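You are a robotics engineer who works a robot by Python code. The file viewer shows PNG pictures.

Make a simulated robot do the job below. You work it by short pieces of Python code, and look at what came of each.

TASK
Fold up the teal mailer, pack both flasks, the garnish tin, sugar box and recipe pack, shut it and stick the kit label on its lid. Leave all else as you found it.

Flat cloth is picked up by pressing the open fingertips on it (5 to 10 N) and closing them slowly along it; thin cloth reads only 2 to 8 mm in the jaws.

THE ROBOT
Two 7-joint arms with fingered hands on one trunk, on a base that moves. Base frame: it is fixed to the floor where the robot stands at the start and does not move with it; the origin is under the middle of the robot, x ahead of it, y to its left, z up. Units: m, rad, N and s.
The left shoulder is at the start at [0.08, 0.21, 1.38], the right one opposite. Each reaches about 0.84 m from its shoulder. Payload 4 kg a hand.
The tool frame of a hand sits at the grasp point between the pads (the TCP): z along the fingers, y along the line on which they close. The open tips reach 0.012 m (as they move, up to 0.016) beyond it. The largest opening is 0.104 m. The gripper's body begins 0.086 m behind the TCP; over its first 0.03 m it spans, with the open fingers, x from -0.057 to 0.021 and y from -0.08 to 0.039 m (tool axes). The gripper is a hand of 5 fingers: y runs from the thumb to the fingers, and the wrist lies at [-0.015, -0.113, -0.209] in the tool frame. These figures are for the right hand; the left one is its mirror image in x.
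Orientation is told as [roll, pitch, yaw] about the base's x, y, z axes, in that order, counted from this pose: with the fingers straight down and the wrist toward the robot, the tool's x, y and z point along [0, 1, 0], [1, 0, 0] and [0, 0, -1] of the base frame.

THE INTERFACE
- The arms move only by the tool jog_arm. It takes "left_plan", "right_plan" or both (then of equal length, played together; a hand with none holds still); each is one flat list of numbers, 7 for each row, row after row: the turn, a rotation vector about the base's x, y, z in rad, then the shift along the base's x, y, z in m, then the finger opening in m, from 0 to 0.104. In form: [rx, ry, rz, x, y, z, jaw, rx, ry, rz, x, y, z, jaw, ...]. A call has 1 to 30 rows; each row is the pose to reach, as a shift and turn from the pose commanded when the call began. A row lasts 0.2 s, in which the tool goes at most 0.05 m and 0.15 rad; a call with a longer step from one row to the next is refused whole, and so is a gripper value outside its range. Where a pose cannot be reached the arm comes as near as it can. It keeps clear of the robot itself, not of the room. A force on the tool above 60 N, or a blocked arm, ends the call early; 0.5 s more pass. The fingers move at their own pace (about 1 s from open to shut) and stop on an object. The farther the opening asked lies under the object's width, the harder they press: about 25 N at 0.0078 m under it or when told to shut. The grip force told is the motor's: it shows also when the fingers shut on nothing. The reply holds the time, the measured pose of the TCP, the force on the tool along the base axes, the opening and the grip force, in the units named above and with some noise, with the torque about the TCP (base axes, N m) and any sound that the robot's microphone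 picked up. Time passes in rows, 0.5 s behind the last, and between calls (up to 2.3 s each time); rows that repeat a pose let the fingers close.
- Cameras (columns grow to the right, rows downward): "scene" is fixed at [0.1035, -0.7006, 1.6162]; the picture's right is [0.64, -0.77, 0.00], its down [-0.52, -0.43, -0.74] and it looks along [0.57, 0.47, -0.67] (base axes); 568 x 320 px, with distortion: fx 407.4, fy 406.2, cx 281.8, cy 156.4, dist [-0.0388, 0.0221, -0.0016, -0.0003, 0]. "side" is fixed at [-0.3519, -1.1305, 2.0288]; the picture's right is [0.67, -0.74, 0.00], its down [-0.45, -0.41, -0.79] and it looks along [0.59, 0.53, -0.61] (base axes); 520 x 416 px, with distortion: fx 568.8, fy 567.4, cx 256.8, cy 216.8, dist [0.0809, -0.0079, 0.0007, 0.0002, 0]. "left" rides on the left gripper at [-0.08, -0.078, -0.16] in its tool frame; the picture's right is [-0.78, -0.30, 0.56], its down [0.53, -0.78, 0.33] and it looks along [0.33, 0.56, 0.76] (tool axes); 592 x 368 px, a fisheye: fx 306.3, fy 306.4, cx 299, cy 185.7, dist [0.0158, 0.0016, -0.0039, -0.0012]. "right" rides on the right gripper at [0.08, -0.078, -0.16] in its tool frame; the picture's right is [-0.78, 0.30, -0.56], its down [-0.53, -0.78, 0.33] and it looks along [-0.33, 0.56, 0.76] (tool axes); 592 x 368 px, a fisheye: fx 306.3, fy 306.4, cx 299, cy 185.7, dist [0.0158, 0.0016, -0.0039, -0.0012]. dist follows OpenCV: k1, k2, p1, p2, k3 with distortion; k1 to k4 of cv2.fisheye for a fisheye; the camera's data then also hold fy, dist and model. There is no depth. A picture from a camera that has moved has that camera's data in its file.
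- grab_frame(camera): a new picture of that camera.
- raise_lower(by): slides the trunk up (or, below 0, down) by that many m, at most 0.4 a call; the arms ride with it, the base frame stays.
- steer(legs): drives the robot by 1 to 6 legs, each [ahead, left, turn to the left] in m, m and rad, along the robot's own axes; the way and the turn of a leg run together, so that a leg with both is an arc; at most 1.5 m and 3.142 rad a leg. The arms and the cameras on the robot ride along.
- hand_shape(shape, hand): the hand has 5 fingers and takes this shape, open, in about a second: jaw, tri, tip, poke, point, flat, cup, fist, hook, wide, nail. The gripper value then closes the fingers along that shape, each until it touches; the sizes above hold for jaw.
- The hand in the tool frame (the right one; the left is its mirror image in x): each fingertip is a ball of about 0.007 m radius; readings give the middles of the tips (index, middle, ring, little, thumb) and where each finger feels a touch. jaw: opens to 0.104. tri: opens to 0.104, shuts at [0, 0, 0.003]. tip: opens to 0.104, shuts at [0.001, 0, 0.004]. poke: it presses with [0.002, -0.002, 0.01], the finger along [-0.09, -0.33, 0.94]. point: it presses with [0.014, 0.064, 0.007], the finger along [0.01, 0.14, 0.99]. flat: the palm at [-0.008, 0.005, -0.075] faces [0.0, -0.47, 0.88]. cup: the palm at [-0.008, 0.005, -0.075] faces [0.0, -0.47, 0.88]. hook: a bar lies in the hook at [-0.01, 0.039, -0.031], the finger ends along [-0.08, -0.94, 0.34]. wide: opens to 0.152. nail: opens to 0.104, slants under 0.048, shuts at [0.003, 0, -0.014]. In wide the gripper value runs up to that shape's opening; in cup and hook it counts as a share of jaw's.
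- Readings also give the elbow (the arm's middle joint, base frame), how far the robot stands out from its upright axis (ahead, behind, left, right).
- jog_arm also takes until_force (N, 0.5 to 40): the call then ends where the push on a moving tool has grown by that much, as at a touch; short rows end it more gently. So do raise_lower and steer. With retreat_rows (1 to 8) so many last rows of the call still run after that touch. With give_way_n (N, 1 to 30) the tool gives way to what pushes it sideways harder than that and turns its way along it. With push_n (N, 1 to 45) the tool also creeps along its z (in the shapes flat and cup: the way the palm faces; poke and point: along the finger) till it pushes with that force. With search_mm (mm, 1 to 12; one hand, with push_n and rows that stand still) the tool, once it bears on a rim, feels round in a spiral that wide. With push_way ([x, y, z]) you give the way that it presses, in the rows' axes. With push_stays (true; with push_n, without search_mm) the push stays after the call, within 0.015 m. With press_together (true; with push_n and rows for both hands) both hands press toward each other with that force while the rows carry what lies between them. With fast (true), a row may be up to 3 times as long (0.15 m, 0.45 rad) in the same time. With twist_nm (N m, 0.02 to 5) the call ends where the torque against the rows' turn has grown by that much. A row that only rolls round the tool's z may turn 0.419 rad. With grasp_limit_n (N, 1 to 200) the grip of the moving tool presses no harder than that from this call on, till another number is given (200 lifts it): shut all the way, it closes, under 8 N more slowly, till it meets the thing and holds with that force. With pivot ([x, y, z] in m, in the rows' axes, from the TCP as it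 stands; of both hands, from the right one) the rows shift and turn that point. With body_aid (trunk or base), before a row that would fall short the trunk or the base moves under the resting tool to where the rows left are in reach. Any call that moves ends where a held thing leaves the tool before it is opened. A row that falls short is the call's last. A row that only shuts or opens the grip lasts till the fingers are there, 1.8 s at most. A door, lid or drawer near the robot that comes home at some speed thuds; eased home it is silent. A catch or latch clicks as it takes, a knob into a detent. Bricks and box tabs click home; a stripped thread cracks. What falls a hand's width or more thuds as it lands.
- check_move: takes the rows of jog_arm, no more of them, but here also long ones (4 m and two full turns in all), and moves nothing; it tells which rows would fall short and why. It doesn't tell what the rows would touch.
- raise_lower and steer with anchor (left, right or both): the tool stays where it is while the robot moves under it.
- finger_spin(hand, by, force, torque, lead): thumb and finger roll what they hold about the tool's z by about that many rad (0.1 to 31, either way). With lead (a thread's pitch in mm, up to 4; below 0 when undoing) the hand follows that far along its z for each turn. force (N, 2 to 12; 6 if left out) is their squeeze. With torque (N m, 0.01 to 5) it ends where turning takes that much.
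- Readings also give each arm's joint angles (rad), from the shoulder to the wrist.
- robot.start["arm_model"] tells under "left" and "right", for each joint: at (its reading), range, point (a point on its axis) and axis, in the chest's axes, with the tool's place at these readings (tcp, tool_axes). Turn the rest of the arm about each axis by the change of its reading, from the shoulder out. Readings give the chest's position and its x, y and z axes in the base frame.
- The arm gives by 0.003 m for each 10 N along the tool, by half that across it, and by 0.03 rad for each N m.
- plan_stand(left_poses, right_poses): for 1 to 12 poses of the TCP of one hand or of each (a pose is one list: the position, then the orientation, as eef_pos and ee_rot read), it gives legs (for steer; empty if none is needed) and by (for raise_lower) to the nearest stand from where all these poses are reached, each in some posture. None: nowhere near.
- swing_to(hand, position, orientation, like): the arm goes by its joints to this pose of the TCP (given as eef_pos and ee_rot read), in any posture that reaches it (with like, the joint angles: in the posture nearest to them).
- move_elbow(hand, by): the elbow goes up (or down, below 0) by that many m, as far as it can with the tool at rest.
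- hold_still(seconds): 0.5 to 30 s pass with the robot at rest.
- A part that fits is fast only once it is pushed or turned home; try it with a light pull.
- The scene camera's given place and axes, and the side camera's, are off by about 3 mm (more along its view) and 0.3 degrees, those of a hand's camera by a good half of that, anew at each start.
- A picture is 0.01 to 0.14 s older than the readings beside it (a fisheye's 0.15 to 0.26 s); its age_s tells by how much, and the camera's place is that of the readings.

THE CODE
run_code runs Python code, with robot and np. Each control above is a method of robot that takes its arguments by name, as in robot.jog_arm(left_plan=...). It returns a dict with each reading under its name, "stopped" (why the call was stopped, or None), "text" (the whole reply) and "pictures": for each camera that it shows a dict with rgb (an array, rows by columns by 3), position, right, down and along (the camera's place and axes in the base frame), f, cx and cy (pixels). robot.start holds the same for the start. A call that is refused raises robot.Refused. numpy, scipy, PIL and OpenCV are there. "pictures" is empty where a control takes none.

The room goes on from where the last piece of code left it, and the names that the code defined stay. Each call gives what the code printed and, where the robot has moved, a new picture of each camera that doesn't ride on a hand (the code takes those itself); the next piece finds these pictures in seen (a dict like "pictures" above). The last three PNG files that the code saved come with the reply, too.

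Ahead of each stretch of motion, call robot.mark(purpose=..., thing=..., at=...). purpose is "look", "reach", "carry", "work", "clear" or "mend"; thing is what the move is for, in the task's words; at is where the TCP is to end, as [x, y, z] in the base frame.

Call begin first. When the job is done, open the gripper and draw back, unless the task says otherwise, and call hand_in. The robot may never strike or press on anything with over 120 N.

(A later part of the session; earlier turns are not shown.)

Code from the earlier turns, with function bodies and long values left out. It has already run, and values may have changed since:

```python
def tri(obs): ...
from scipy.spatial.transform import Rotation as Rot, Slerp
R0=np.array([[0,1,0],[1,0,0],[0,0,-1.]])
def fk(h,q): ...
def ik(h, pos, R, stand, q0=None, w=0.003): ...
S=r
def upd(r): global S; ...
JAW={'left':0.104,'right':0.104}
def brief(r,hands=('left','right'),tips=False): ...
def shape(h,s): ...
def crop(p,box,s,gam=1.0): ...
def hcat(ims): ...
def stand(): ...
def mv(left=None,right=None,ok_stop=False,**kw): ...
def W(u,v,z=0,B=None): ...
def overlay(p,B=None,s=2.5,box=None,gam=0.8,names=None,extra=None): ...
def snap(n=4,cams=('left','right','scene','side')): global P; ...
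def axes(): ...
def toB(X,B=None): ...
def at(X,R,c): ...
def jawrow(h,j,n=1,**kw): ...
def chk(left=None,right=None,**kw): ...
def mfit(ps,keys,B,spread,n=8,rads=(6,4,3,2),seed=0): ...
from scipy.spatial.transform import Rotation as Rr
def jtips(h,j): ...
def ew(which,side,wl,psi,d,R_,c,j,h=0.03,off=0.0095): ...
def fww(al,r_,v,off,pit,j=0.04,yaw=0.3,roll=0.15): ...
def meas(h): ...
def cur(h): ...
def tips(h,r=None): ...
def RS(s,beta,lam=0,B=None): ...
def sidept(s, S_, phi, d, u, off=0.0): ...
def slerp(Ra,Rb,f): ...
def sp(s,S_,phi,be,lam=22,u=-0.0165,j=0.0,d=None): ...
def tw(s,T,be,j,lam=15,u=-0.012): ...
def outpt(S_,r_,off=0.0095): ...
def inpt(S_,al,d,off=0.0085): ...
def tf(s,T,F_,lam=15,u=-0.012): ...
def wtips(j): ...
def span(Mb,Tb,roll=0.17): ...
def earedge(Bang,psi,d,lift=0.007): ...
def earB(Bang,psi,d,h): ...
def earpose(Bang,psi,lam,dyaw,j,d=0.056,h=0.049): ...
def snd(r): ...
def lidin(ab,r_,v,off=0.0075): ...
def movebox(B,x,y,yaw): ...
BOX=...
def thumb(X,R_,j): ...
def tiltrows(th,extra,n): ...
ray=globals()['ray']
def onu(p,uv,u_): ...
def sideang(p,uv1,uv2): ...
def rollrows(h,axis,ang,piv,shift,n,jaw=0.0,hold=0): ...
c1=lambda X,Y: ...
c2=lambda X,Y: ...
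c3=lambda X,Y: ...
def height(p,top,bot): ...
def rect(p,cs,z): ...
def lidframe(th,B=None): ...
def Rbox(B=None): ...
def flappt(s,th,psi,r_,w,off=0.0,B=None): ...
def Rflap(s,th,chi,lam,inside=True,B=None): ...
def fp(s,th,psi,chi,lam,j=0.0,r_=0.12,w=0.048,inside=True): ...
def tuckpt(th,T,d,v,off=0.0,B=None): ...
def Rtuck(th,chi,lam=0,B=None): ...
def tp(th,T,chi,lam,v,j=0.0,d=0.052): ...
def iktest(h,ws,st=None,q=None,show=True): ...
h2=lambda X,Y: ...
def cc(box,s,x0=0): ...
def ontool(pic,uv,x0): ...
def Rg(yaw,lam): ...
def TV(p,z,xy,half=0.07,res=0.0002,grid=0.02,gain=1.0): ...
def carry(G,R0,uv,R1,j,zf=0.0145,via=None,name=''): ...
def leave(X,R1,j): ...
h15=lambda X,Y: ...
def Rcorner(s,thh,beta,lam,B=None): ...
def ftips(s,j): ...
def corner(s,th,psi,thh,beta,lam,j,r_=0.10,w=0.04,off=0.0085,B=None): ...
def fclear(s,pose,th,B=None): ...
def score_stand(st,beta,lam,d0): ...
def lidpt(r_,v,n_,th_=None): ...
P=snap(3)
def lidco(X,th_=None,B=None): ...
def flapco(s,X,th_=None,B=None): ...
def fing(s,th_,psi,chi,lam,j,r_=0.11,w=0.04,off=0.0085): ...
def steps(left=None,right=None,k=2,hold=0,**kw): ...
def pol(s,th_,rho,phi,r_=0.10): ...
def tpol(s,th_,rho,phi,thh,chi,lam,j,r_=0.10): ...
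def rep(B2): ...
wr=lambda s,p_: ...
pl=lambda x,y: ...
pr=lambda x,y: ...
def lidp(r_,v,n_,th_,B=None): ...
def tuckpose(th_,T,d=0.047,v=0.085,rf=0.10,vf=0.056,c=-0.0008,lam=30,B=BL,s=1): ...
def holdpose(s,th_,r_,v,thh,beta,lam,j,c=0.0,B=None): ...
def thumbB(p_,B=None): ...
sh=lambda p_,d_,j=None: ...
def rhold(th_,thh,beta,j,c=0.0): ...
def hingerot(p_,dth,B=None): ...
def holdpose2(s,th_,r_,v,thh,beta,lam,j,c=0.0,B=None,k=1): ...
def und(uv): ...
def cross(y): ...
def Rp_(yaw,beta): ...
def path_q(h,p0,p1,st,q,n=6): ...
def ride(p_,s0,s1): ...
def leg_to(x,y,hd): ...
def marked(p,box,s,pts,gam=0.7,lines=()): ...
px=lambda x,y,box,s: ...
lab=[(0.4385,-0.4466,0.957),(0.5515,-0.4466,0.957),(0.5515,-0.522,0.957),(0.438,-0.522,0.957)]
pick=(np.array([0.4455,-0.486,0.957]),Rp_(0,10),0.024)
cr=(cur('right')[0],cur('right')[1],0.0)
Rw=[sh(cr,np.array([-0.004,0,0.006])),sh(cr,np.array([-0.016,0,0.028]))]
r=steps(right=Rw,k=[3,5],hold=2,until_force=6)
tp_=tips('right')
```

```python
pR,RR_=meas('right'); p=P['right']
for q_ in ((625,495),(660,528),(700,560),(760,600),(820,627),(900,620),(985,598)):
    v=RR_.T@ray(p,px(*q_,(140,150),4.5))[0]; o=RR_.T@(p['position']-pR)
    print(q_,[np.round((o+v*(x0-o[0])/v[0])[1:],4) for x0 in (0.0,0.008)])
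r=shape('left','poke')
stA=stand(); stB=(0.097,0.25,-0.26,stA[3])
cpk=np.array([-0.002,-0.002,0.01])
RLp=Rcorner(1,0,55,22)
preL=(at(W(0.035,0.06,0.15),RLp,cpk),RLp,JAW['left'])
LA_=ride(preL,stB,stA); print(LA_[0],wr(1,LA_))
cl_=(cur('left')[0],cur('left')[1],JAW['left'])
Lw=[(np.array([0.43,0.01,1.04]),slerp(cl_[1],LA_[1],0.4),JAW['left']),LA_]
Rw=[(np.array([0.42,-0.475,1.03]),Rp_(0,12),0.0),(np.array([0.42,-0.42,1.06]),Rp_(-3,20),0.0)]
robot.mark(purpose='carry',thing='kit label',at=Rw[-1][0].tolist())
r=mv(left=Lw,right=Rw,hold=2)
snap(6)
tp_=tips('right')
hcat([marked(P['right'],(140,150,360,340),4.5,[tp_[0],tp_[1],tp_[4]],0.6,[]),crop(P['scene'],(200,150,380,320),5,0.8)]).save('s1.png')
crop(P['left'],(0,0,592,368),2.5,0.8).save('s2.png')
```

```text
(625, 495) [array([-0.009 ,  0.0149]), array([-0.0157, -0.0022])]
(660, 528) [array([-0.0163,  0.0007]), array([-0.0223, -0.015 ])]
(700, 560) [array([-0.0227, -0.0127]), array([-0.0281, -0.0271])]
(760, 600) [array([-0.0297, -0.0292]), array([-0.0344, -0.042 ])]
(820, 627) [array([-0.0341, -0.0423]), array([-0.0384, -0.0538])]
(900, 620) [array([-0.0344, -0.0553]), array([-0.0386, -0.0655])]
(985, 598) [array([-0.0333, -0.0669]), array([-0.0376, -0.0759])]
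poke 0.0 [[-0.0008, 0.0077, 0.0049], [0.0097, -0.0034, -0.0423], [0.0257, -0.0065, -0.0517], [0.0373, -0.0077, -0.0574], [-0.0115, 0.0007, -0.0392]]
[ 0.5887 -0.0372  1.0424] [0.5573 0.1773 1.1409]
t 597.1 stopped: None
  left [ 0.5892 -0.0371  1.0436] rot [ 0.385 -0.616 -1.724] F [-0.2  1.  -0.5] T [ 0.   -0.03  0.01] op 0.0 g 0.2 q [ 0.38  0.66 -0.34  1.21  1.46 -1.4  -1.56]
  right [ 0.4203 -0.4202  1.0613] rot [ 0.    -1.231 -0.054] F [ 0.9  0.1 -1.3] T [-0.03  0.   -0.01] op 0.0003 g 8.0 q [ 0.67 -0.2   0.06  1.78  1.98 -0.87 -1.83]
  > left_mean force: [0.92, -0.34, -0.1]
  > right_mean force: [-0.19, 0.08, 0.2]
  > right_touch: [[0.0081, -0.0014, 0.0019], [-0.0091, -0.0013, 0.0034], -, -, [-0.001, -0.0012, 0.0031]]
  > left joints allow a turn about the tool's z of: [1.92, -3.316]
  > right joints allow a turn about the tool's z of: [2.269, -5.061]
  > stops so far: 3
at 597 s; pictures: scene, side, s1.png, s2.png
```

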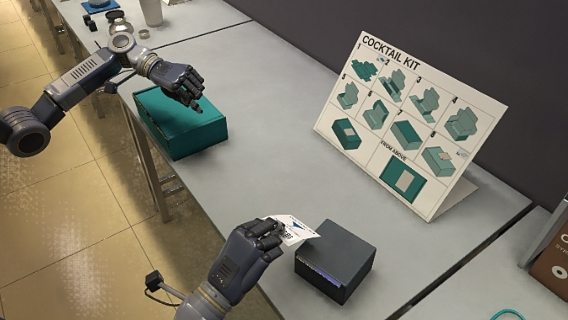

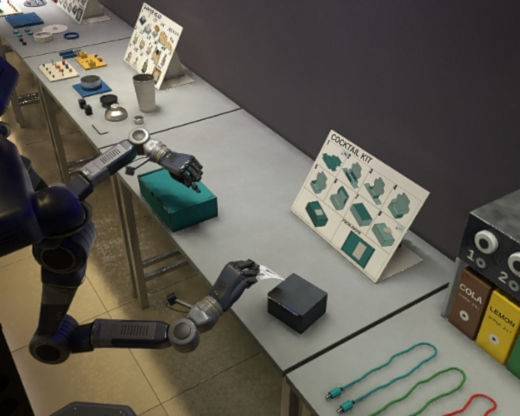

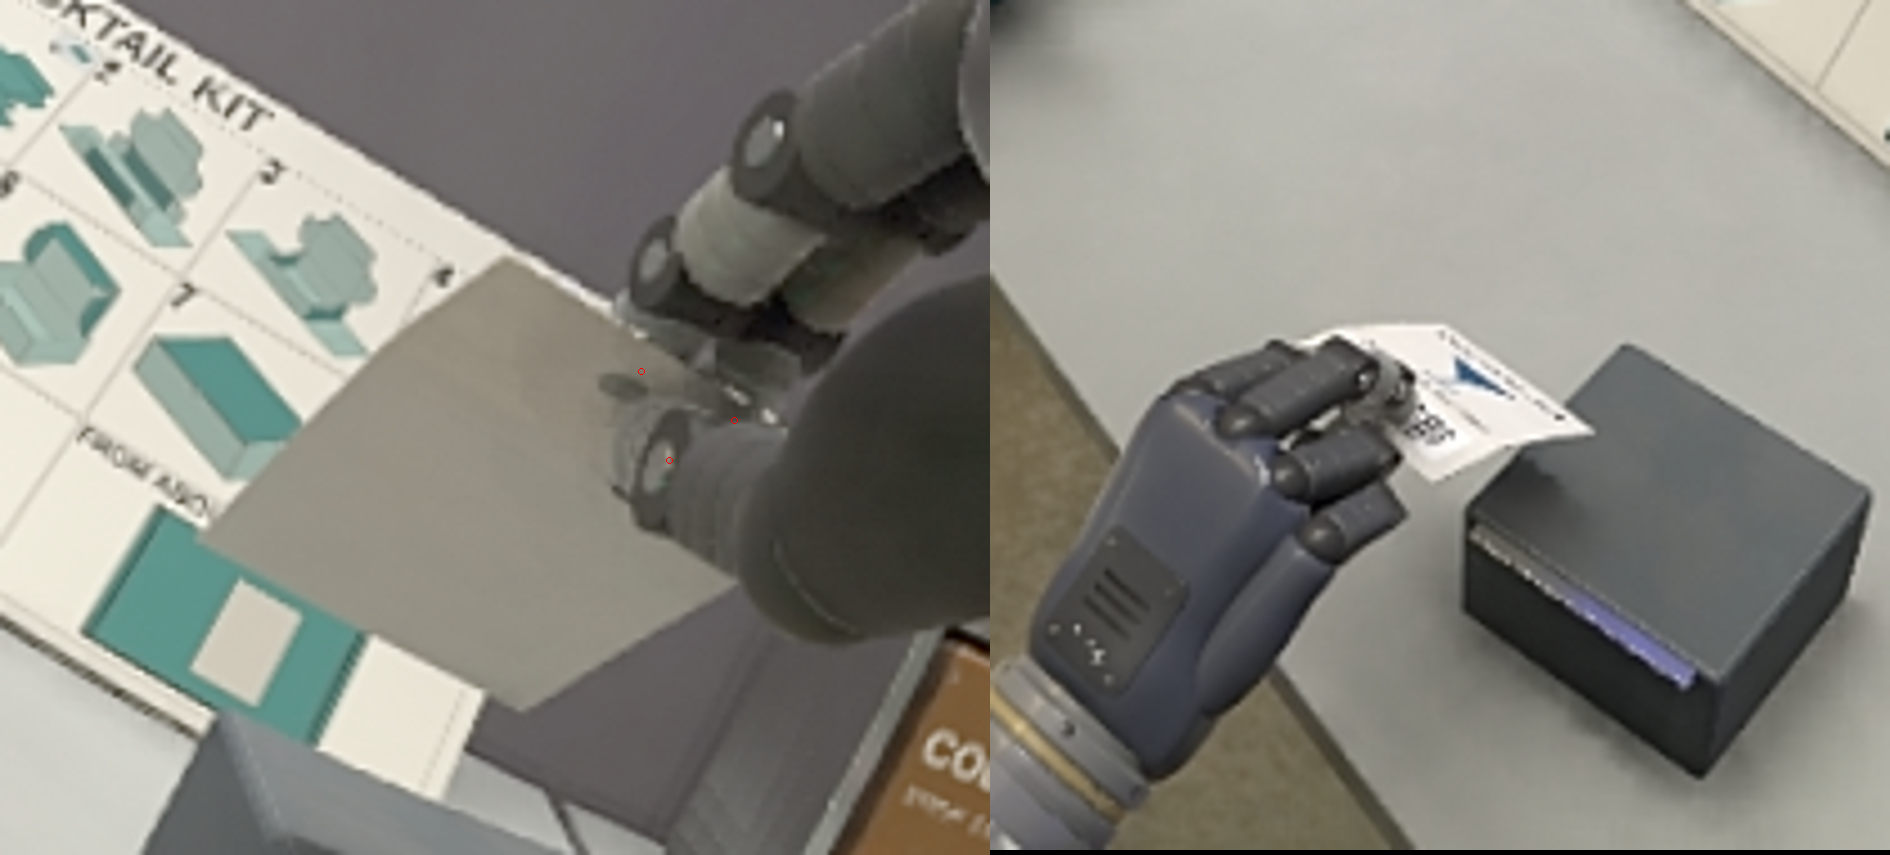

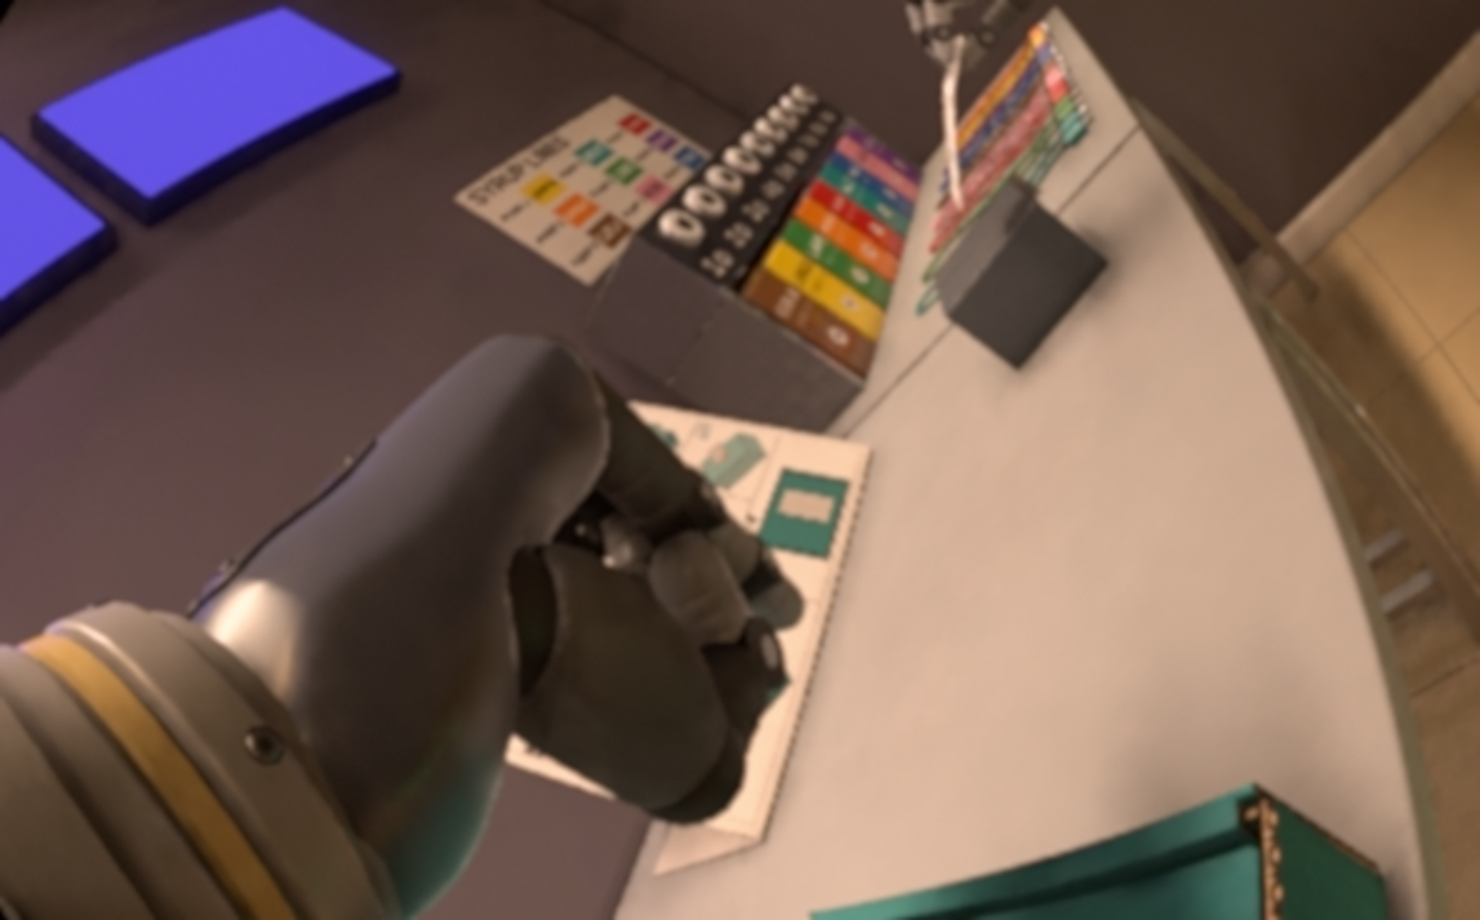

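```python
pR,RR_=meas('right'); rb=(140,150); sb=(200,150)
for nm,a_,b_,c_ in (('far-left',(200,540),(456,324),(962,207)),('far-right',(523,712),(603,433),None)):
    ob=[(P['right'],px(*a_,rb,4.5)),(P['scene'],px(*b_,sb,5))]
    X,e=tri(ob); print(nm,X,e,RR_.T@(X-pR))
p=P['right']; o=RR_.T@(p['position']-pR)
for nm,q_,xs in (('near-left',(510,255),(0.038,0.04)),('k1',(425,322),(0.038,0.04)),('k2',(365,365),(0.038,0.04)),('k3',(290,450),(0.038,0.04)),('far-left',(200,540),(0.038,0.04)),('far-right',(523,712),(-0.038,-0.036))):
    v=RR_.T@ray(p,px(*q_,rb,4.5))[0]; print(nm,[np.round(o+v*(x0-o[0])/v[0],4) for x0 in xs])
crop(P['left'],(350,0,420,100),10,0.8).save('s1.png')
crop(P['right'],(170,190,320,320),8,0.9).save('s2.png')
```

```text
far-left [ 0.5075 -0.3867  1.0018] [0.0009, 0.0009] [ 0.0381 -0.0277  0.1002]
far-right [ 0.5022 -0.4603  1.0006] [0.0011, 0.0011] [-0.0357 -0.0293  0.0993]
near-left [array([ 0.038 , -0.0016, -0.0146]), array([ 0.04  , -0.0052, -0.0215])]
k1 [array([ 0.038 , -0.0045,  0.0097]), array([ 0.04  , -0.008 ,  0.0017])]
k2 [array([ 0.038 , -0.0059,  0.0321]), array([ 0.04  , -0.0094,  0.023 ])]
k3 [array([ 0.038 , -0.0165,  0.0556]), array([ 0.04  , -0.0195,  0.0454])]
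far-left [array([ 0.038 , -0.0289,  0.0968]), array([ 0.04  , -0.0312,  0.0846])]
far-right [array([-0.038 , -0.0294,  0.1025]), array([-0.036 , -0.0302,  0.0981])]
at 597 s; pictures: s1.png, s2.png
```

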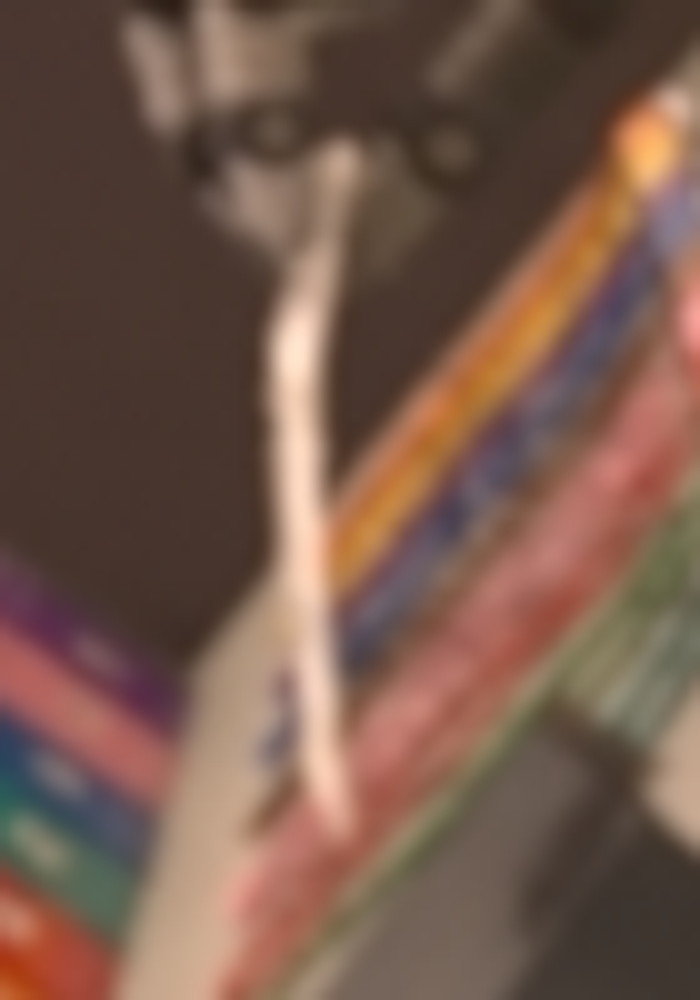

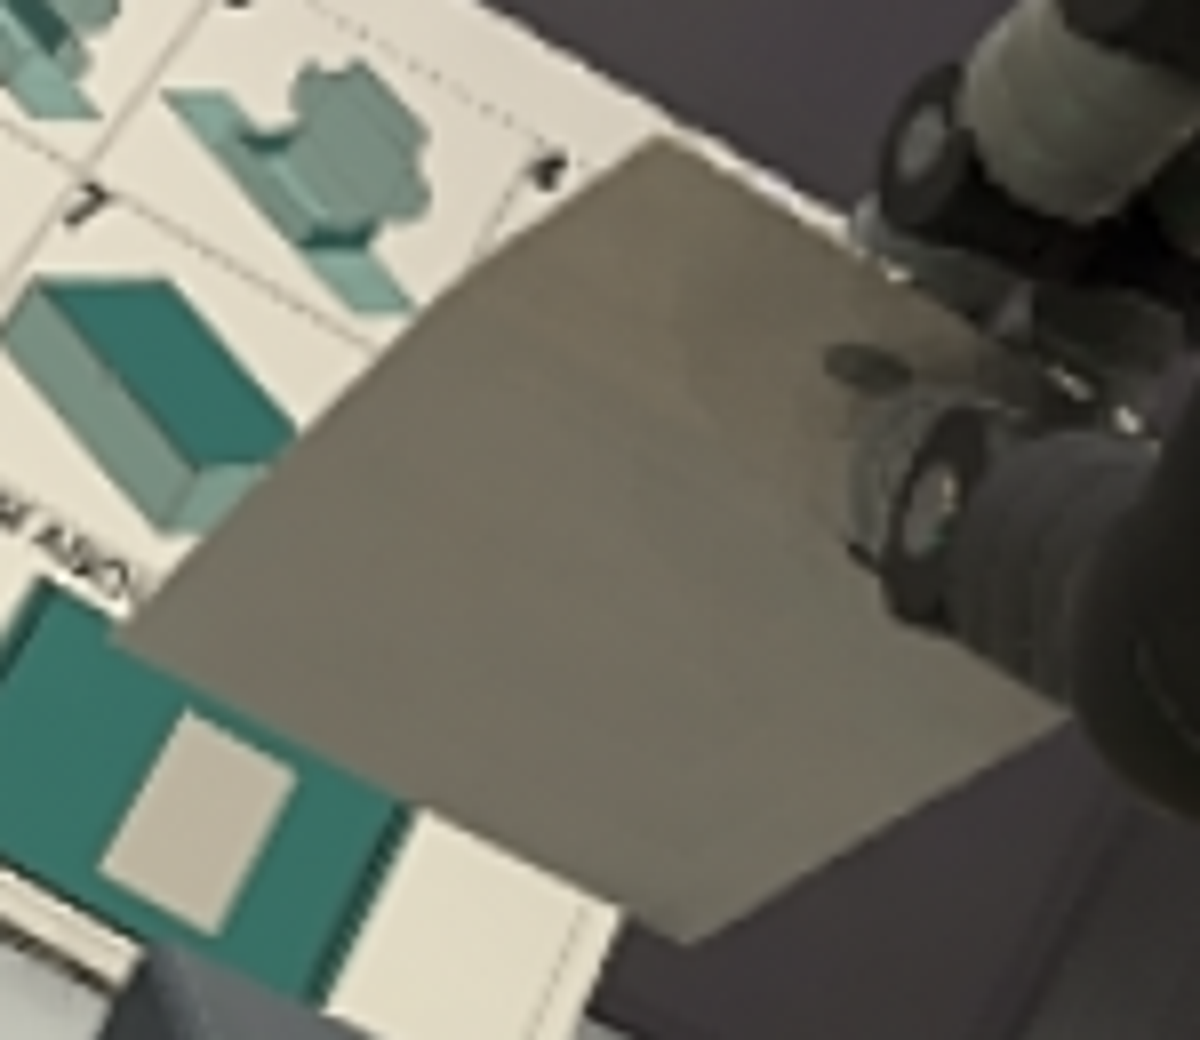

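```python
lg=leg_to(0.10,0.25,-0.26); print(lg)
robot.mark(purpose='carry',thing='kit label',at=W(-0.0425,-0.02,0.101).tolist())
r=upd(robot.steer(legs=[lg])); brief(r); print(r['robot x, y, heading'],stand(),r['left_elbow'],r['right_elbow'])
r=upd(robot.hold_still(seconds=0.5))
snap(6)
B0=dict(BOX,Lid=92.8,T=90,WL=91,WR=91)
for pp,nm in (([P['left']],'L'),([P['right']],'R'),([P['scene']],'S')):
    print(nm); B3=mfit(pp,['x','y','yaw'],B0,{'x':0.003,'y':0.003,'yaw':0.012},n=8)
hcat([overlay(P['left'],B0,s=1.5),overlay(P['right'],B0,s=1.5)]).save('s1.png')
overlay(P['scene'],B0,s=5,box=(100,10,280,180)).save('s2.png')
```

```text
[0.041895675481052, 0.29678920954902605, -0.11200000000000002]
t 599.8 stopped: None
  left [0.6865 0.1772 1.0438] rot [ 0.384 -0.611 -1.837] F [ 0.4  0.5 -0.4] T [0.   0.   0.02] op 0.0 g 0.2 q [ 0.38  0.66 -0.34  1.21  1.46 -1.4  -1.56]
  right [ 0.4764 -0.1836  1.0618] rot [-0.003 -1.227 -0.165] F [-0.1  0.2  0.7] T [ 0.01 -0.01  0.03] op 0.0003 g 8.1 q [ 0.67 -0.2   0.07  1.78  1.98 -0.87 -1.82]
  > right_touch: [[0.0095, -0.0003, 0.0035], [-0.0094, -0.0005, 0.0033], -, -, [-0.0015, -0.0009, 0.002]]
  > stops so far: 3
[0.1031, 0.2507, -0.264] (0.0997, 0.2527, np.float64(-0.2627087637988235), 1.2916) [0.4003, 0.4626, 1.0424] [0.0781, 0.0942, 1.0025]
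L
168 {'x': 0.6348, 'y': 0.1211, 'yaw': -0.2468}
R
65 {'x': 0.6382, 'y': 0.1196, 'yaw': -0.2325}
S
298 {'x': 0.6396, 'y': 0.1281, 'yaw': -0.2566}
at 600 s; pictures: scene, side, s1.png, s2.png
```

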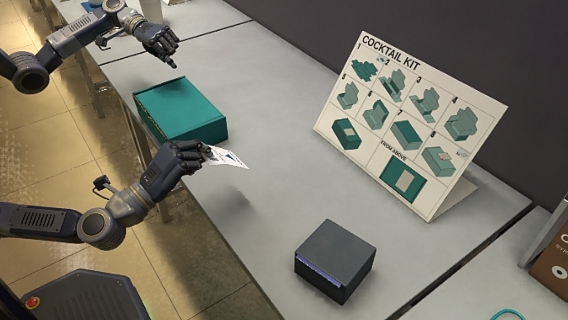

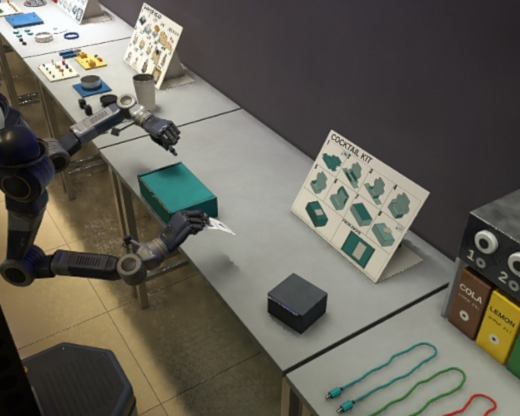

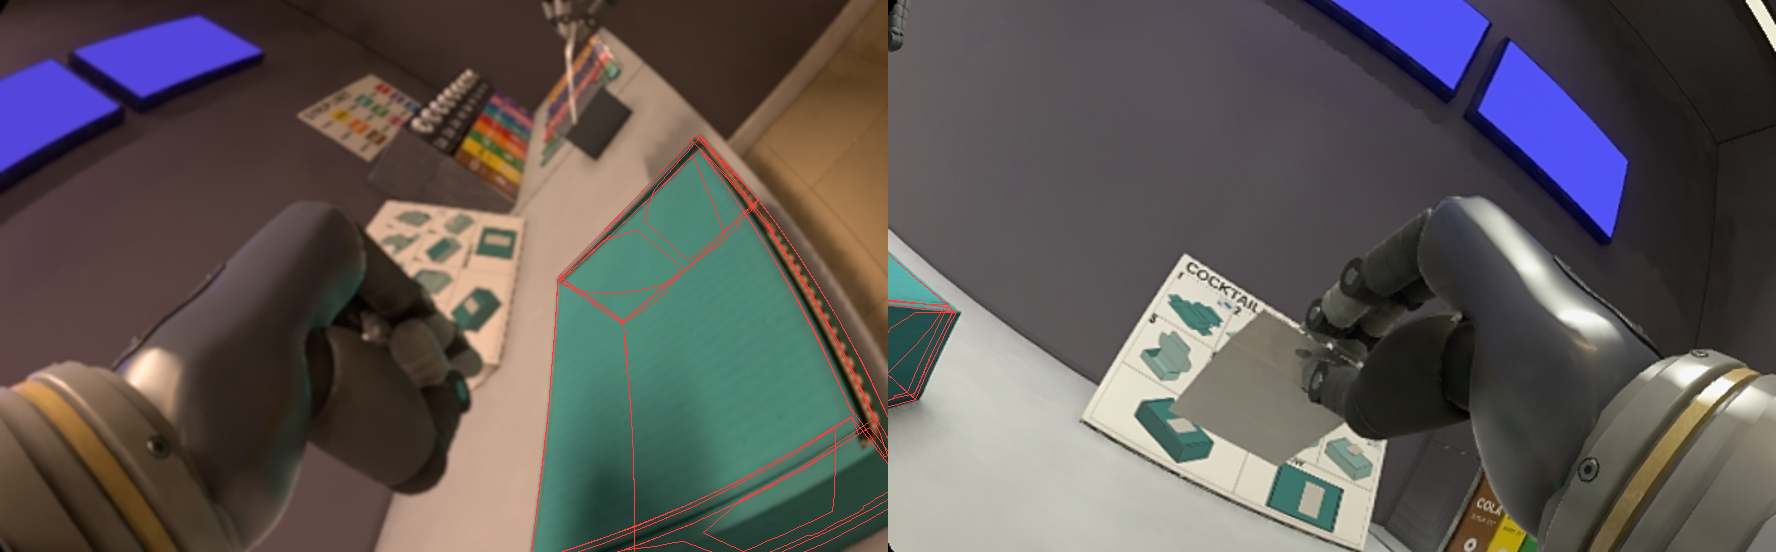

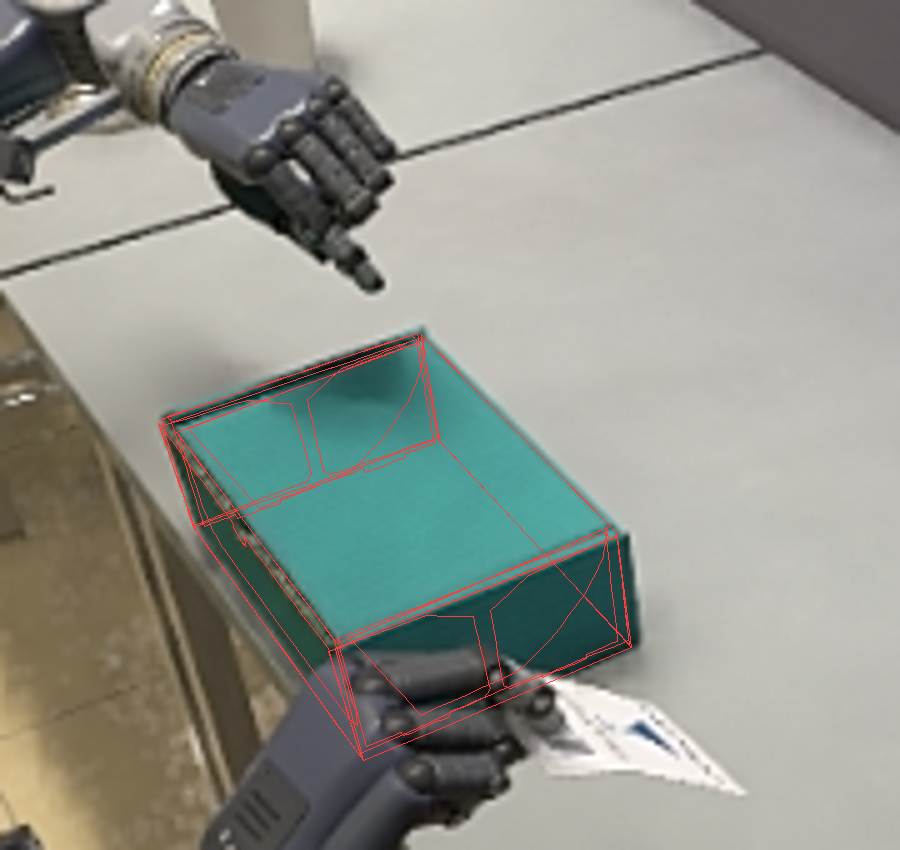

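```python
BOX.update(dict(B0,x=0.635,y=0.124,yaw=-0.256)); ex,ey,ez=axes(); byaw=np.degrees(BOX['yaw'])
VT=-0.021
pre_=(W(-0.036,VT,0.155),Rp_(byaw,15),0.0)
touch=(W(-0.033,VT,0.130),Rp_(byaw,15),0.0)
low=(W(-0.0425,VT,0.101),Rp_(byaw,18),0.0)
away=(W(-0.11,VT,0.11),Rp_(byaw,18),0.012)
chk(right=[pre_]); chk(right=[pre_,touch,low,away])
c0=(cur('right')[0],cur('right')[1],0.0)
path=[(c0[0]+(pre_[0]-c0[0])*f,slerp(c0[1],pre_[1],f),0) for f in np.linspace(0.1,1,10)]
iktest('right',path+[touch,low,away])
print()
iktest('right',[pre_,touch,low,away],None,np.array([-0.2,0.1,-0.2,1.65,1.4,0.75,-1.4]))
```

```text
9 rows: every row is in reach
12 rows: every row is in reach
[ 0.488 -0.154  1.06 ] [ 0.66 -0.26 -0.03  1.81  2.03 -0.78 -1.93] 0.0 0.0 [0.07 0.11 1.01]
[ 0.5   -0.124  1.057] [ 0.66 -0.31 -0.14  1.83  2.11 -0.7  -2.07] 0.0 0.0 [0.05 0.12 1.01]
[ 0.512 -0.095  1.055] [ 0.69 -0.36 -0.27  1.83  2.19 -0.63 -2.22] 0.0 0.0 [0.05 0.13 1.02]
[ 0.524 -0.065  1.052] [ 0.75 -0.4  -0.42  1.82  2.27 -0.59 -2.39] 0.0 0.0 [0.05 0.14 1.02]
[ 0.536 -0.035  1.05 ] [ 0.83 -0.45 -0.58  1.8   2.34 -0.58 -2.55] 0.0 0.0 [0.05 0.15 1.03]
[ 0.547 -0.006  1.048] [ 0.93 -0.5  -0.72  1.76  2.38 -0.59 -2.69] 0.0 0.0 [0.05 0.17 1.04]
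[0.559 0.024 1.045] [ 1.03 -0.56 -0.85  1.71  2.41 -0.61 -2.82] 0.0 0.0 [0.06 0.19 1.04]
[0.571 0.054 1.043] [ 1.11 -0.63 -0.95  1.65  2.42 -0.65 -2.93] 0.0 0.0 [0.07 0.21 1.06]
[0.583 0.083 1.04 ] [ 1.22 -0.72 -1.02  1.58  2.36 -0.73 -3.  ] 0.0 0.0 [0.09 0.23 1.07]
[0.595 0.113 1.038] [ 1.36 -0.89 -1.    1.49  2.17 -0.88 -3.  ] 0.0 0.0 [0.12 0.27 1.11]
[0.598 0.112 1.013] [ 1.43 -0.88 -0.96  1.39  2.13 -0.97 -3.  ] 0.0 0.0 [0.14 0.27 1.11]
[0.589 0.114 0.984] [ 1.43 -0.88 -0.9   1.36  2.12 -0.98 -3.  ] 0.0 0.0 [0.14 0.27 1.11]
[0.523 0.132 0.993] [ 1.21 -0.98 -0.71  1.51  2.15 -1.06 -3.  ] 0.0 0.0 [0.09 0.29 1.14]

[0.595 0.113 1.038] [-0.38 -0.02 -0.36  1.49  0.94  0.86 -1.06] 0.0 0.0 [0.1  0.02 0.99]
[0.598 0.112 1.013] [-0.37 -0.01 -0.36  1.4   0.89  0.91 -0.97] 0.0 0.0 [0.1  0.02 0.99]
[0.589 0.114 0.984] [-0.38 -0.03 -0.37  1.36  0.92  0.93 -0.96] 0.0 0.0 [0.1  0.02 0.99]
[0.523 0.132 0.993] [-0.42 -0.2  -0.43  1.51  0.91  1.02 -1.04] 0.0 0.0 [0.05 0.01 1.  ]
at 600 s; pictures: scene, side
```

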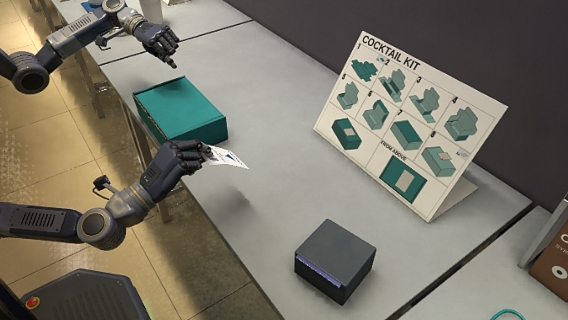

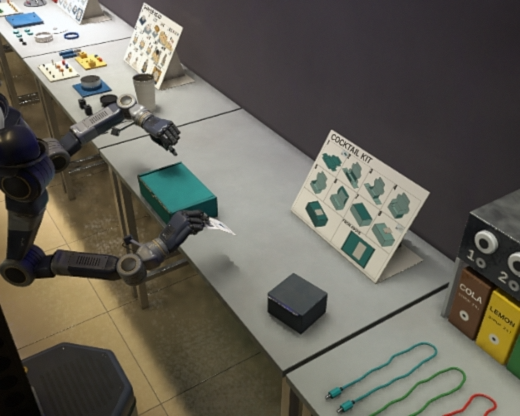

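```python
st=stand(); C_=Rr.from_euler('z',st[2]).as_matrix(); o_=np.array([st[0]+0.0033,st[1],st[3]])
q0=np.array(S['right_joint angles'])
pre_=(W(-0.040,VT,0.165),Rp_(byaw,15),0.0)
q1=ik('right',pre_[0],pre_[1],st,np.array([-0.2,0.1,-0.2,1.65,1.4,0.75,-1.4]))[0]; print(q1)
for f in np.linspace(0,1,9):
    a_,B_r,pts,_=fk('right',q0+(q1-q0)*f); X=C_@a_+o_; R_=C_@B_r
    print(np.round(toB(X),3),'far end',np.round(toB(X+R_@np.array([0,-0.03,0.1])),3),'y',np.round(R_[:,1],2),'z',np.round(R_[:,2],2),'elbow',np.round(C_@pts[3]+o_,2))
print(toB(meas('left')[0]))
```

```text
[-0.3816 -0.0335 -0.3565  1.5341  0.9658  0.8457 -1.0993]
[-0.078 -0.336  0.181] far end [ 0.006 -0.328  0.119] y [ 0.33 -0.05  0.94] z [ 0.93 -0.16 -0.33] elbow [0.08 0.09 1.  ]
[-0.043 -0.306  0.145] far end [ 0.031 -0.295  0.072] y [ 0.44 -0.13  0.89] z [ 0.88 -0.12 -0.46] elbow [0.07 0.08 1.  ]
[-0.018 -0.272  0.115] far end [ 0.049 -0.262  0.035] y [ 0.53 -0.17  0.83] z [ 0.83 -0.12 -0.55] elbow [0.07 0.07 1.  ]
[-0.001 -0.237  0.094] far end [ 0.06  -0.23   0.009] y [ 0.58 -0.18  0.79] z [ 0.78 -0.14 -0.61] elbow [0.07 0.06 1.  ]
[ 0.009 -0.2    0.084] far end [ 0.069 -0.197 -0.001] y [ 0.6  -0.18  0.78] z [ 0.76 -0.18 -0.62] elbow [0.07 0.05 1.  ]
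[ 0.012 -0.16   0.088] far end [ 0.075 -0.162  0.004] y [ 0.58 -0.15  0.8 ] z [ 0.77 -0.23 -0.6 ] elbow [0.08 0.04 1.  ]
[ 0.007 -0.117  0.103] far end [ 0.076 -0.122  0.025] y [ 0.51 -0.12  0.85] z [ 0.81 -0.26 -0.53] elbow [0.08 0.03 0.99]
[-0.009 -0.07   0.13 ] far end [ 0.069 -0.075  0.062] y [ 0.4  -0.09  0.91] z [ 0.87 -0.27 -0.41] elbow [0.09 0.03 0.99]
[-0.04  -0.021  0.165] far end [ 0.049 -0.021  0.11 ] y [ 0.25 -0.07  0.97] z [ 0.93 -0.24 -0.26] elbow [0.1  0.02 0.99]
[0.0362 0.0644 0.1609]
at 600 s; pictures: none, as the robot has not moved
```

```python
def simsw(q0,q1):
    for f in np.linspace(0,1,7):
        a_,B_r,pts,_=fk('right',q0+(q1-q0)*f); X=C_@a_+o_; R_=C_@B_r
        print('   ',np.round(toB(X),3),'far end',np.round(toB(X+R_@np.array([0,-0.03,0.1])),3),'y',np.round(R_[:,1],2),'z',np.round(R_[:,2],2))
for za,zb,b_ in ((0.22,0.22,27),(0.21,0.21,30)):
    Pa=(W(-0.085,-0.29,za),Rp_(-10,b_),0.0); Pb=(W(-0.06,-0.08,zb),Rp_(byaw,b_),0.0)
    qa=path_q('right',c0,Pa,st,q0,3); qb=ik('right',Pb[0],Pb[1],st,np.array([-0.2,0.1,-0.2,1.65,1.4,0.75,-1.4]))[0]
    print(qa,qb); simsw(qa,qb)
    iktest('right',[(W(-0.04,VT,0.155),Rp_(byaw,17),0),touch,low,away],st,qb)
```

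```text
[ 0.5819 -0.2897  0.0154  2.0844  1.572  -0.6718 -1.4265] [-0.3051 -0.181  -0.2833  2.0037  1.607   0.5572 -1.7822]
    [-0.085 -0.29   0.22 ] far end [-0.01  -0.284  0.148] y [ 0.45 -0.08  0.89] z [ 0.88 -0.15 -0.45]
    [-0.062 -0.261  0.229] far end [ 0.016 -0.257  0.159] y [ 0.41 -0.07  0.91] z [ 0.89 -0.17 -0.42]
    [-0.046 -0.229  0.234] far end [ 0.034 -0.225  0.167] y [ 0.39 -0.08  0.92] z [ 0.9  -0.19 -0.4 ]
    [-0.037 -0.193  0.236] far end [ 0.043 -0.19   0.169] y [ 0.38 -0.09  0.92] z [ 0.9  -0.2  -0.39]
    [-0.036 -0.155  0.234] far end [ 0.043 -0.153  0.167] y [ 0.39 -0.1   0.92] z [ 0.89 -0.21 -0.4 ]
    [-0.044 -0.117  0.229] far end [ 0.034 -0.116  0.159] y [ 0.41 -0.11  0.91] z [ 0.88 -0.22 -0.42]
    [-0.06 -0.08  0.22] far end [ 0.016 -0.08   0.148] y [ 0.44 -0.11  0.89] z [ 0.86 -0.23 -0.45]
[0.591 0.114 1.038] [-0.4  -0.04 -0.34  1.53  1.    0.84 -1.12] 0.0001 0.001 [0.09 0.02 0.99]
[0.598 0.112 1.013] [-0.4  -0.01 -0.33  1.4   0.89  0.91 -0.97] 0.0 0.0 [0.1  0.02 0.99]
[0.589 0.114 0.984] [-0.41 -0.03 -0.34  1.36  0.92  0.93 -0.96] 0.0 0.0 [0.1  0.02 0.99]
[0.523 0.132 0.993] [-0.45 -0.2  -0.41  1.51  0.92  1.02 -1.04] 0.0 0.0 [0.05 0.01 1.  ]
[ 0.5805 -0.2867  0.0166  2.091   1.4781 -0.6815 -1.3471] [-0.3129 -0.1773 -0.2777  2.0098  1.7166  0.5743 -1.8785]
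    [-0.085 -0.29   0.21 ] far end [-0.014 -0.284  0.134] y [ 0.49 -0.09  0.87] z [ 0.85 -0.15 -0.5 ]
    [-0.062 -0.261  0.226] far end [ 0.015 -0.257  0.156] y [ 0.43 -0.07  0.9 ] z [ 0.88 -0.17 -0.44]
    [-0.046 -0.228  0.237] far end [ 0.034 -0.225  0.17 ] y [ 0.39 -0.07  0.92] z [ 0.9  -0.19 -0.4 ]
    [-0.037 -0.193  0.241] far end [ 0.044 -0.191  0.175] y [ 0.37 -0.08  0.92] z [ 0.9  -0.2  -0.38]
    [-0.036 -0.156  0.237] far end [ 0.044 -0.154  0.17 ] y [ 0.38 -0.1   0.92] z [ 0.89 -0.21 -0.4 ]
    [-0.044 -0.118  0.227] far end [ 0.033 -0.117  0.156] y [ 0.42 -0.12  0.9 ] z [ 0.87 -0.22 -0.44]
    [-0.06 -0.08  0.21] far end [ 0.012 -0.08   0.134] y [ 0.48 -0.13  0.87] z [ 0.84 -0.22 -0.5 ]
[0.591 0.114 1.038] [-0.41 -0.04 -0.33  1.53  1.01  0.84 -1.12] 0.0001 0.001 [0.09 0.02 0.99]
[0.598 0.112 1.013] [-0.41 -0.01 -0.32  1.4   0.89  0.91 -0.97] 0.0 0.0 [0.1  0.02 0.99]
[0.589 0.114 0.984] [-0.42 -0.03 -0.33  1.36  0.92  0.93 -0.96] 0.0 0.0 [0.1  0.02 0.99]
[0.523 0.132 0.993] [-0.46 -0.2  -0.4   1.51  0.92  1.03 -1.04] 0.0 0.0 [0.05 0.01 1.  ]
at 600 s; pictures: none, as the robot has not moved
```

```python
Pa=(W(-0.085,-0.29,0.21),Rp_(-10,27),0.0); Pb=(W(-0.055,-0.065,0.205),Rp_(byaw,27),0.0)
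robot.mark(purpose='carry',thing='kit label',at=low[0].tolist())
r=mv(right=[Pa])
qa=np.array(S['right_joint angles']); qb=ik('right',Pb[0],Pb[1],st,np.array([-0.2,0.1,-0.2,1.65,1.4,0.75,-1.4]))[0]
zmin=min((C_@(lambda t:t[0]+t[1]@np.array([0,-0.03,0.1]))(fk('right',qa+(qb-qa)*f))+o_)[2] for f in np.linspace(0,1,9)); print(qa,qb,zmin)
if zmin>0.995:
    rpy=Rot.from_matrix(Pb[1]@R0.T).as_euler('xyz')
    r=upd(robot.swing_to(hand='right',position=Pb[0].tolist(),orientation=rpy.tolist(),like=qb.tolist())); brief(r); print(r['right_elbow'])
    r=mv(right=[(W(-0.036,VT,0.145),Rp_(byaw,16),0.0)],hold=2,n=6)
snap(6)
hcat([overlay(P['left'],BOX,s=1.5),overlay(P['right'],BOX,s=1.5)]).save('s1.png')
crop(P['scene'],(100,10,280,180),5,0.8).save('s2.png')
```

```text
t 601.2 stopped: None
  right [ 0.4802 -0.1332  1.0931] rot [-0.001 -1.101 -0.174] F [0.2 0.4 0. ] T [0. 0. 0.] op 0.0003 g 7.7 q [ 0.57 -0.32  0.02  2.07  1.64 -0.66 -1.51]
  > right_touch: [[0.009, -0.001, 0.0032], [-0.0096, -0.0015, 0.0032], -, -, [-0.0005, -0.0023, 0.002]]
  > right joints allow a turn about the tool's z of: [0.349, -5.236]
  > stops so far: 3
[ 0.571 -0.316  0.016  2.066  1.637 -0.661 -1.508] [-0.3172 -0.1506 -0.3141  1.9282  1.5291  0.6009 -1.6968] 1.0158658125850448
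t 603.4 stopped: None
  left [0.6863 0.1773 1.0438] rot [ 0.382 -0.613 -1.836] F [0.6 0.9 0. ] T [-0.02 -0.01 -0.03] op 0.0 g 0.1 q [ 0.38  0.66 -0.34  1.21  1.46 -1.4  -1.56]
  right [0.5653 0.0743 1.0886] rot [ 0.007 -1.099 -0.26 ] F [ 0.3 -0.5 -0.1] T [ 0.01  0.   -0.04] op 0.0003 g 7.7 q [-0.27 -0.16 -0.36  1.93  1.51  0.6  -1.69]
  > right_touch: [[0.0081, -0.0006, 0.0025], [-0.0095, -0.0011, 0.0031], -, -, [-0.0008, -0.0017, 0.0032]]
  > stops so far: 3
[0.0616, 0.0224, 0.9985]
t 605.1 stopped: None
  right [0.596  0.1145 1.0271] rot [-0.004 -1.287 -0.251] F [ 0.7  0.1 -0.1] T [ 0.03 -0.01  0.01] op 0.0003 g 7.9 q [-0.37 -0.02 -0.38  1.48  0.96  0.87 -1.07]
  > left_mean force: [0.45, 0.15, -0.06]
  > right_mean force: [-0.12, 0.32, 0.44]
  > right_touch: [[0.008, -0.0016, 0.0028], [-0.0092, -0.0006, 0.0032], -, -, [-0.0008, -0.0009, 0.0033]]
  > right joints allow a turn about the tool's z of: [3.491, -0.873]
  > stops so far: 3
at 605 s; pictures: scene, side, s1.png, s2.png
```

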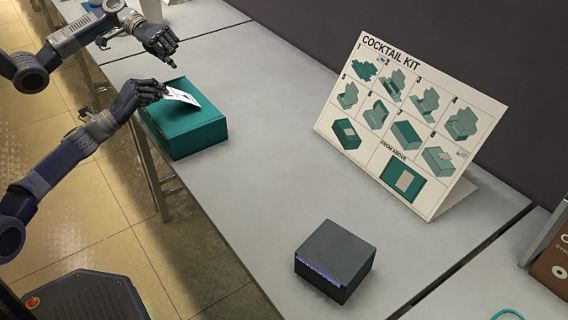

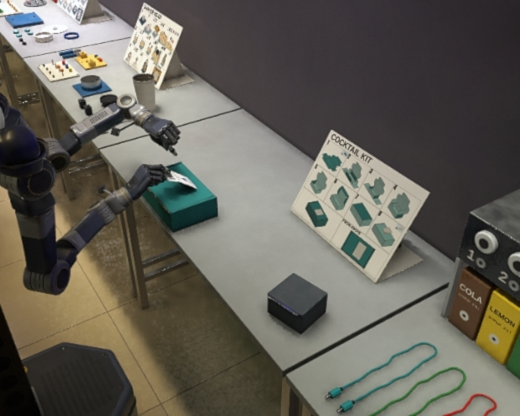

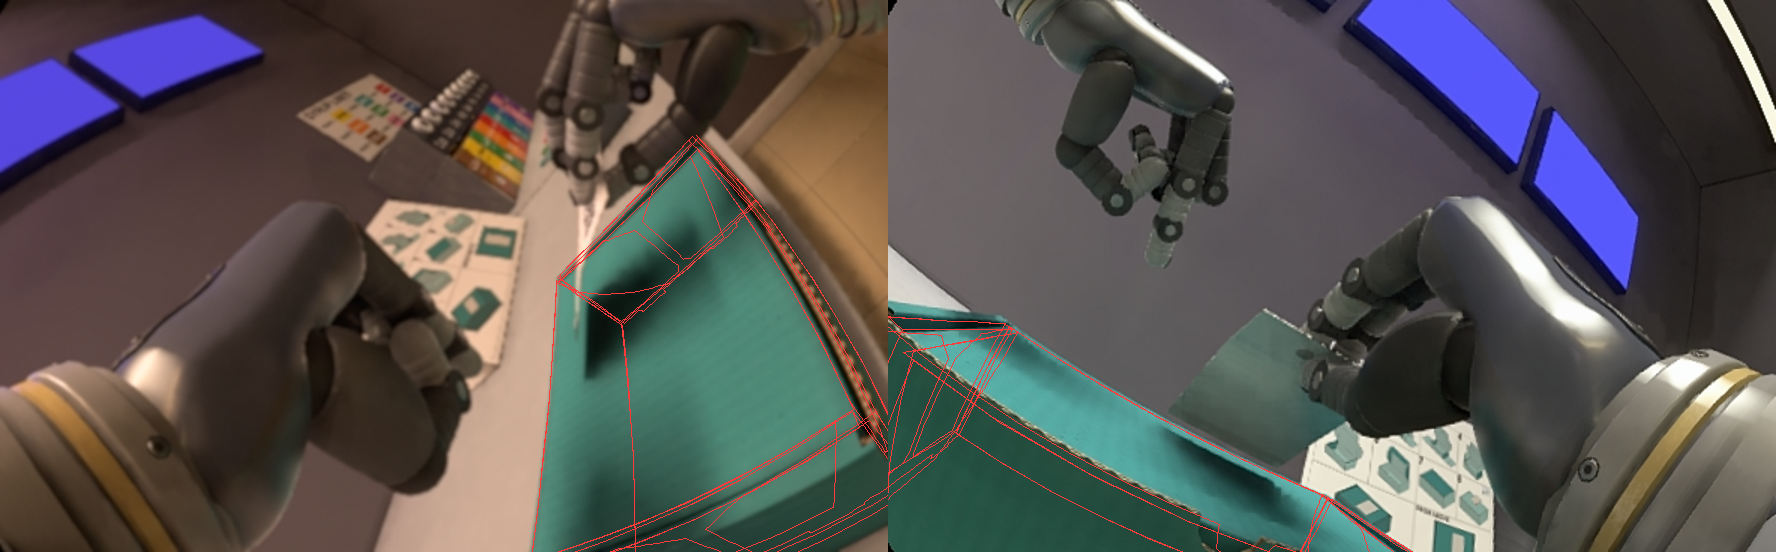

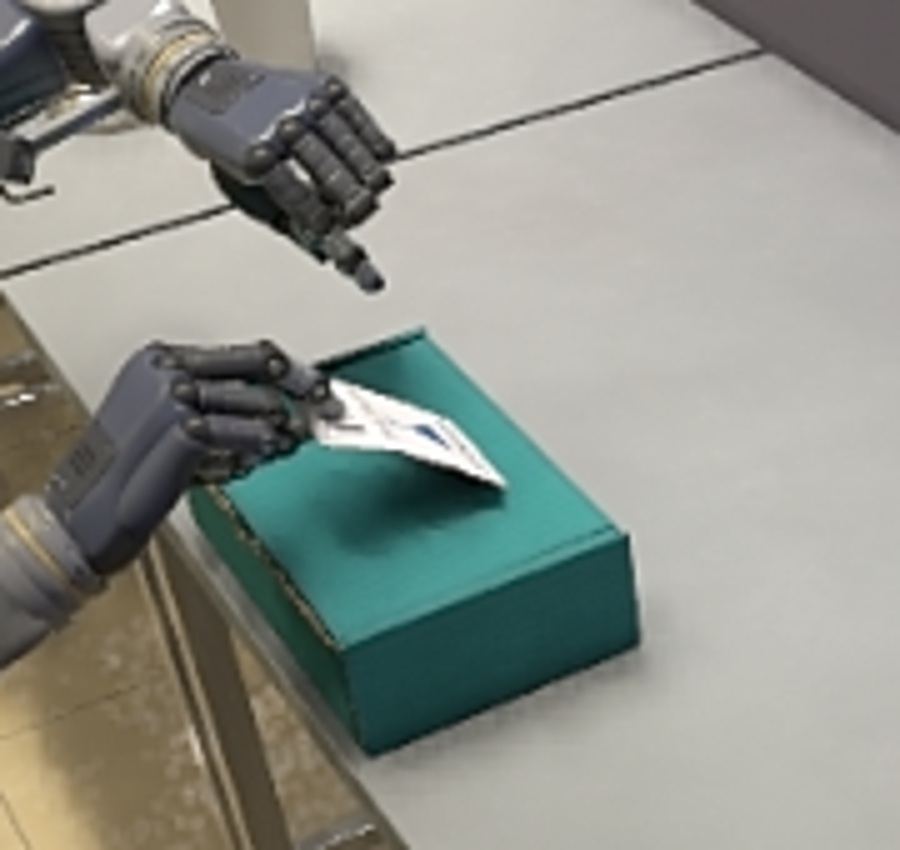

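```python
BS=mfit([P['scene']],['x','y','yaw'],dict(BOX,x=0.6396,y=0.128),{'x':0.002,'y':0.002,'yaw':0.01},n=6)
BRr=mfit([P['right']],['x','y','yaw'],BOX,{'x':0.002,'y':0.002,'yaw':0.01},n=6)
BLl=mfit([P['left']],['x','y','yaw'],BOX,{'x':0.002,'y':0.002,'yaw':0.01},n=6)
pR,RR_=meas('right'); sb=(100,10)
fl=pR+RR_@np.array([0.039,-0.0277,0.1002]); fr=pR+RR_@np.array([-0.037,-0.0293,0.0993])
print('pred',toB(fl),toB(fr))
for nm,a_,b_ in (('far-left',(1170-888,413),(446,419)),('far-right',(1281-888,470),(506,488))):
    X,e=tri([(P['right'],px(*a_,(0,0),1.5)),(P['scene'],px(*b_,sb,5))]); print(nm,toB(X),toB(X,BS),e)
hcat([marked(P['right'],(150,180,330,350),5,[fl,fr],0.6),marked(P['left'],(330,90,480,260),5,[fl,fr],0.6)]).save('s1.png')
```

```text
279 {'x': 0.6355, 'y': 0.1198, 'yaw': -0.262}
107 {'x': 0.6477, 'y': 0.131, 'yaw': -0.2622}
140 {'x': 0.6356, 'y': 0.1223, 'yaw': -0.2423}
pred [0.0531 0.02   0.0894] [ 0.0518 -0.056   0.0882]
far-left [0.0484 0.0147 0.0874] [0.0468 0.0189 0.0874] [0.0005, 0.0005]
far-right [ 0.0466 -0.0616  0.0858] [ 0.0455 -0.0574  0.0858] [0.0004, 0.0004]
at 605 s; pictures: s1.png
```

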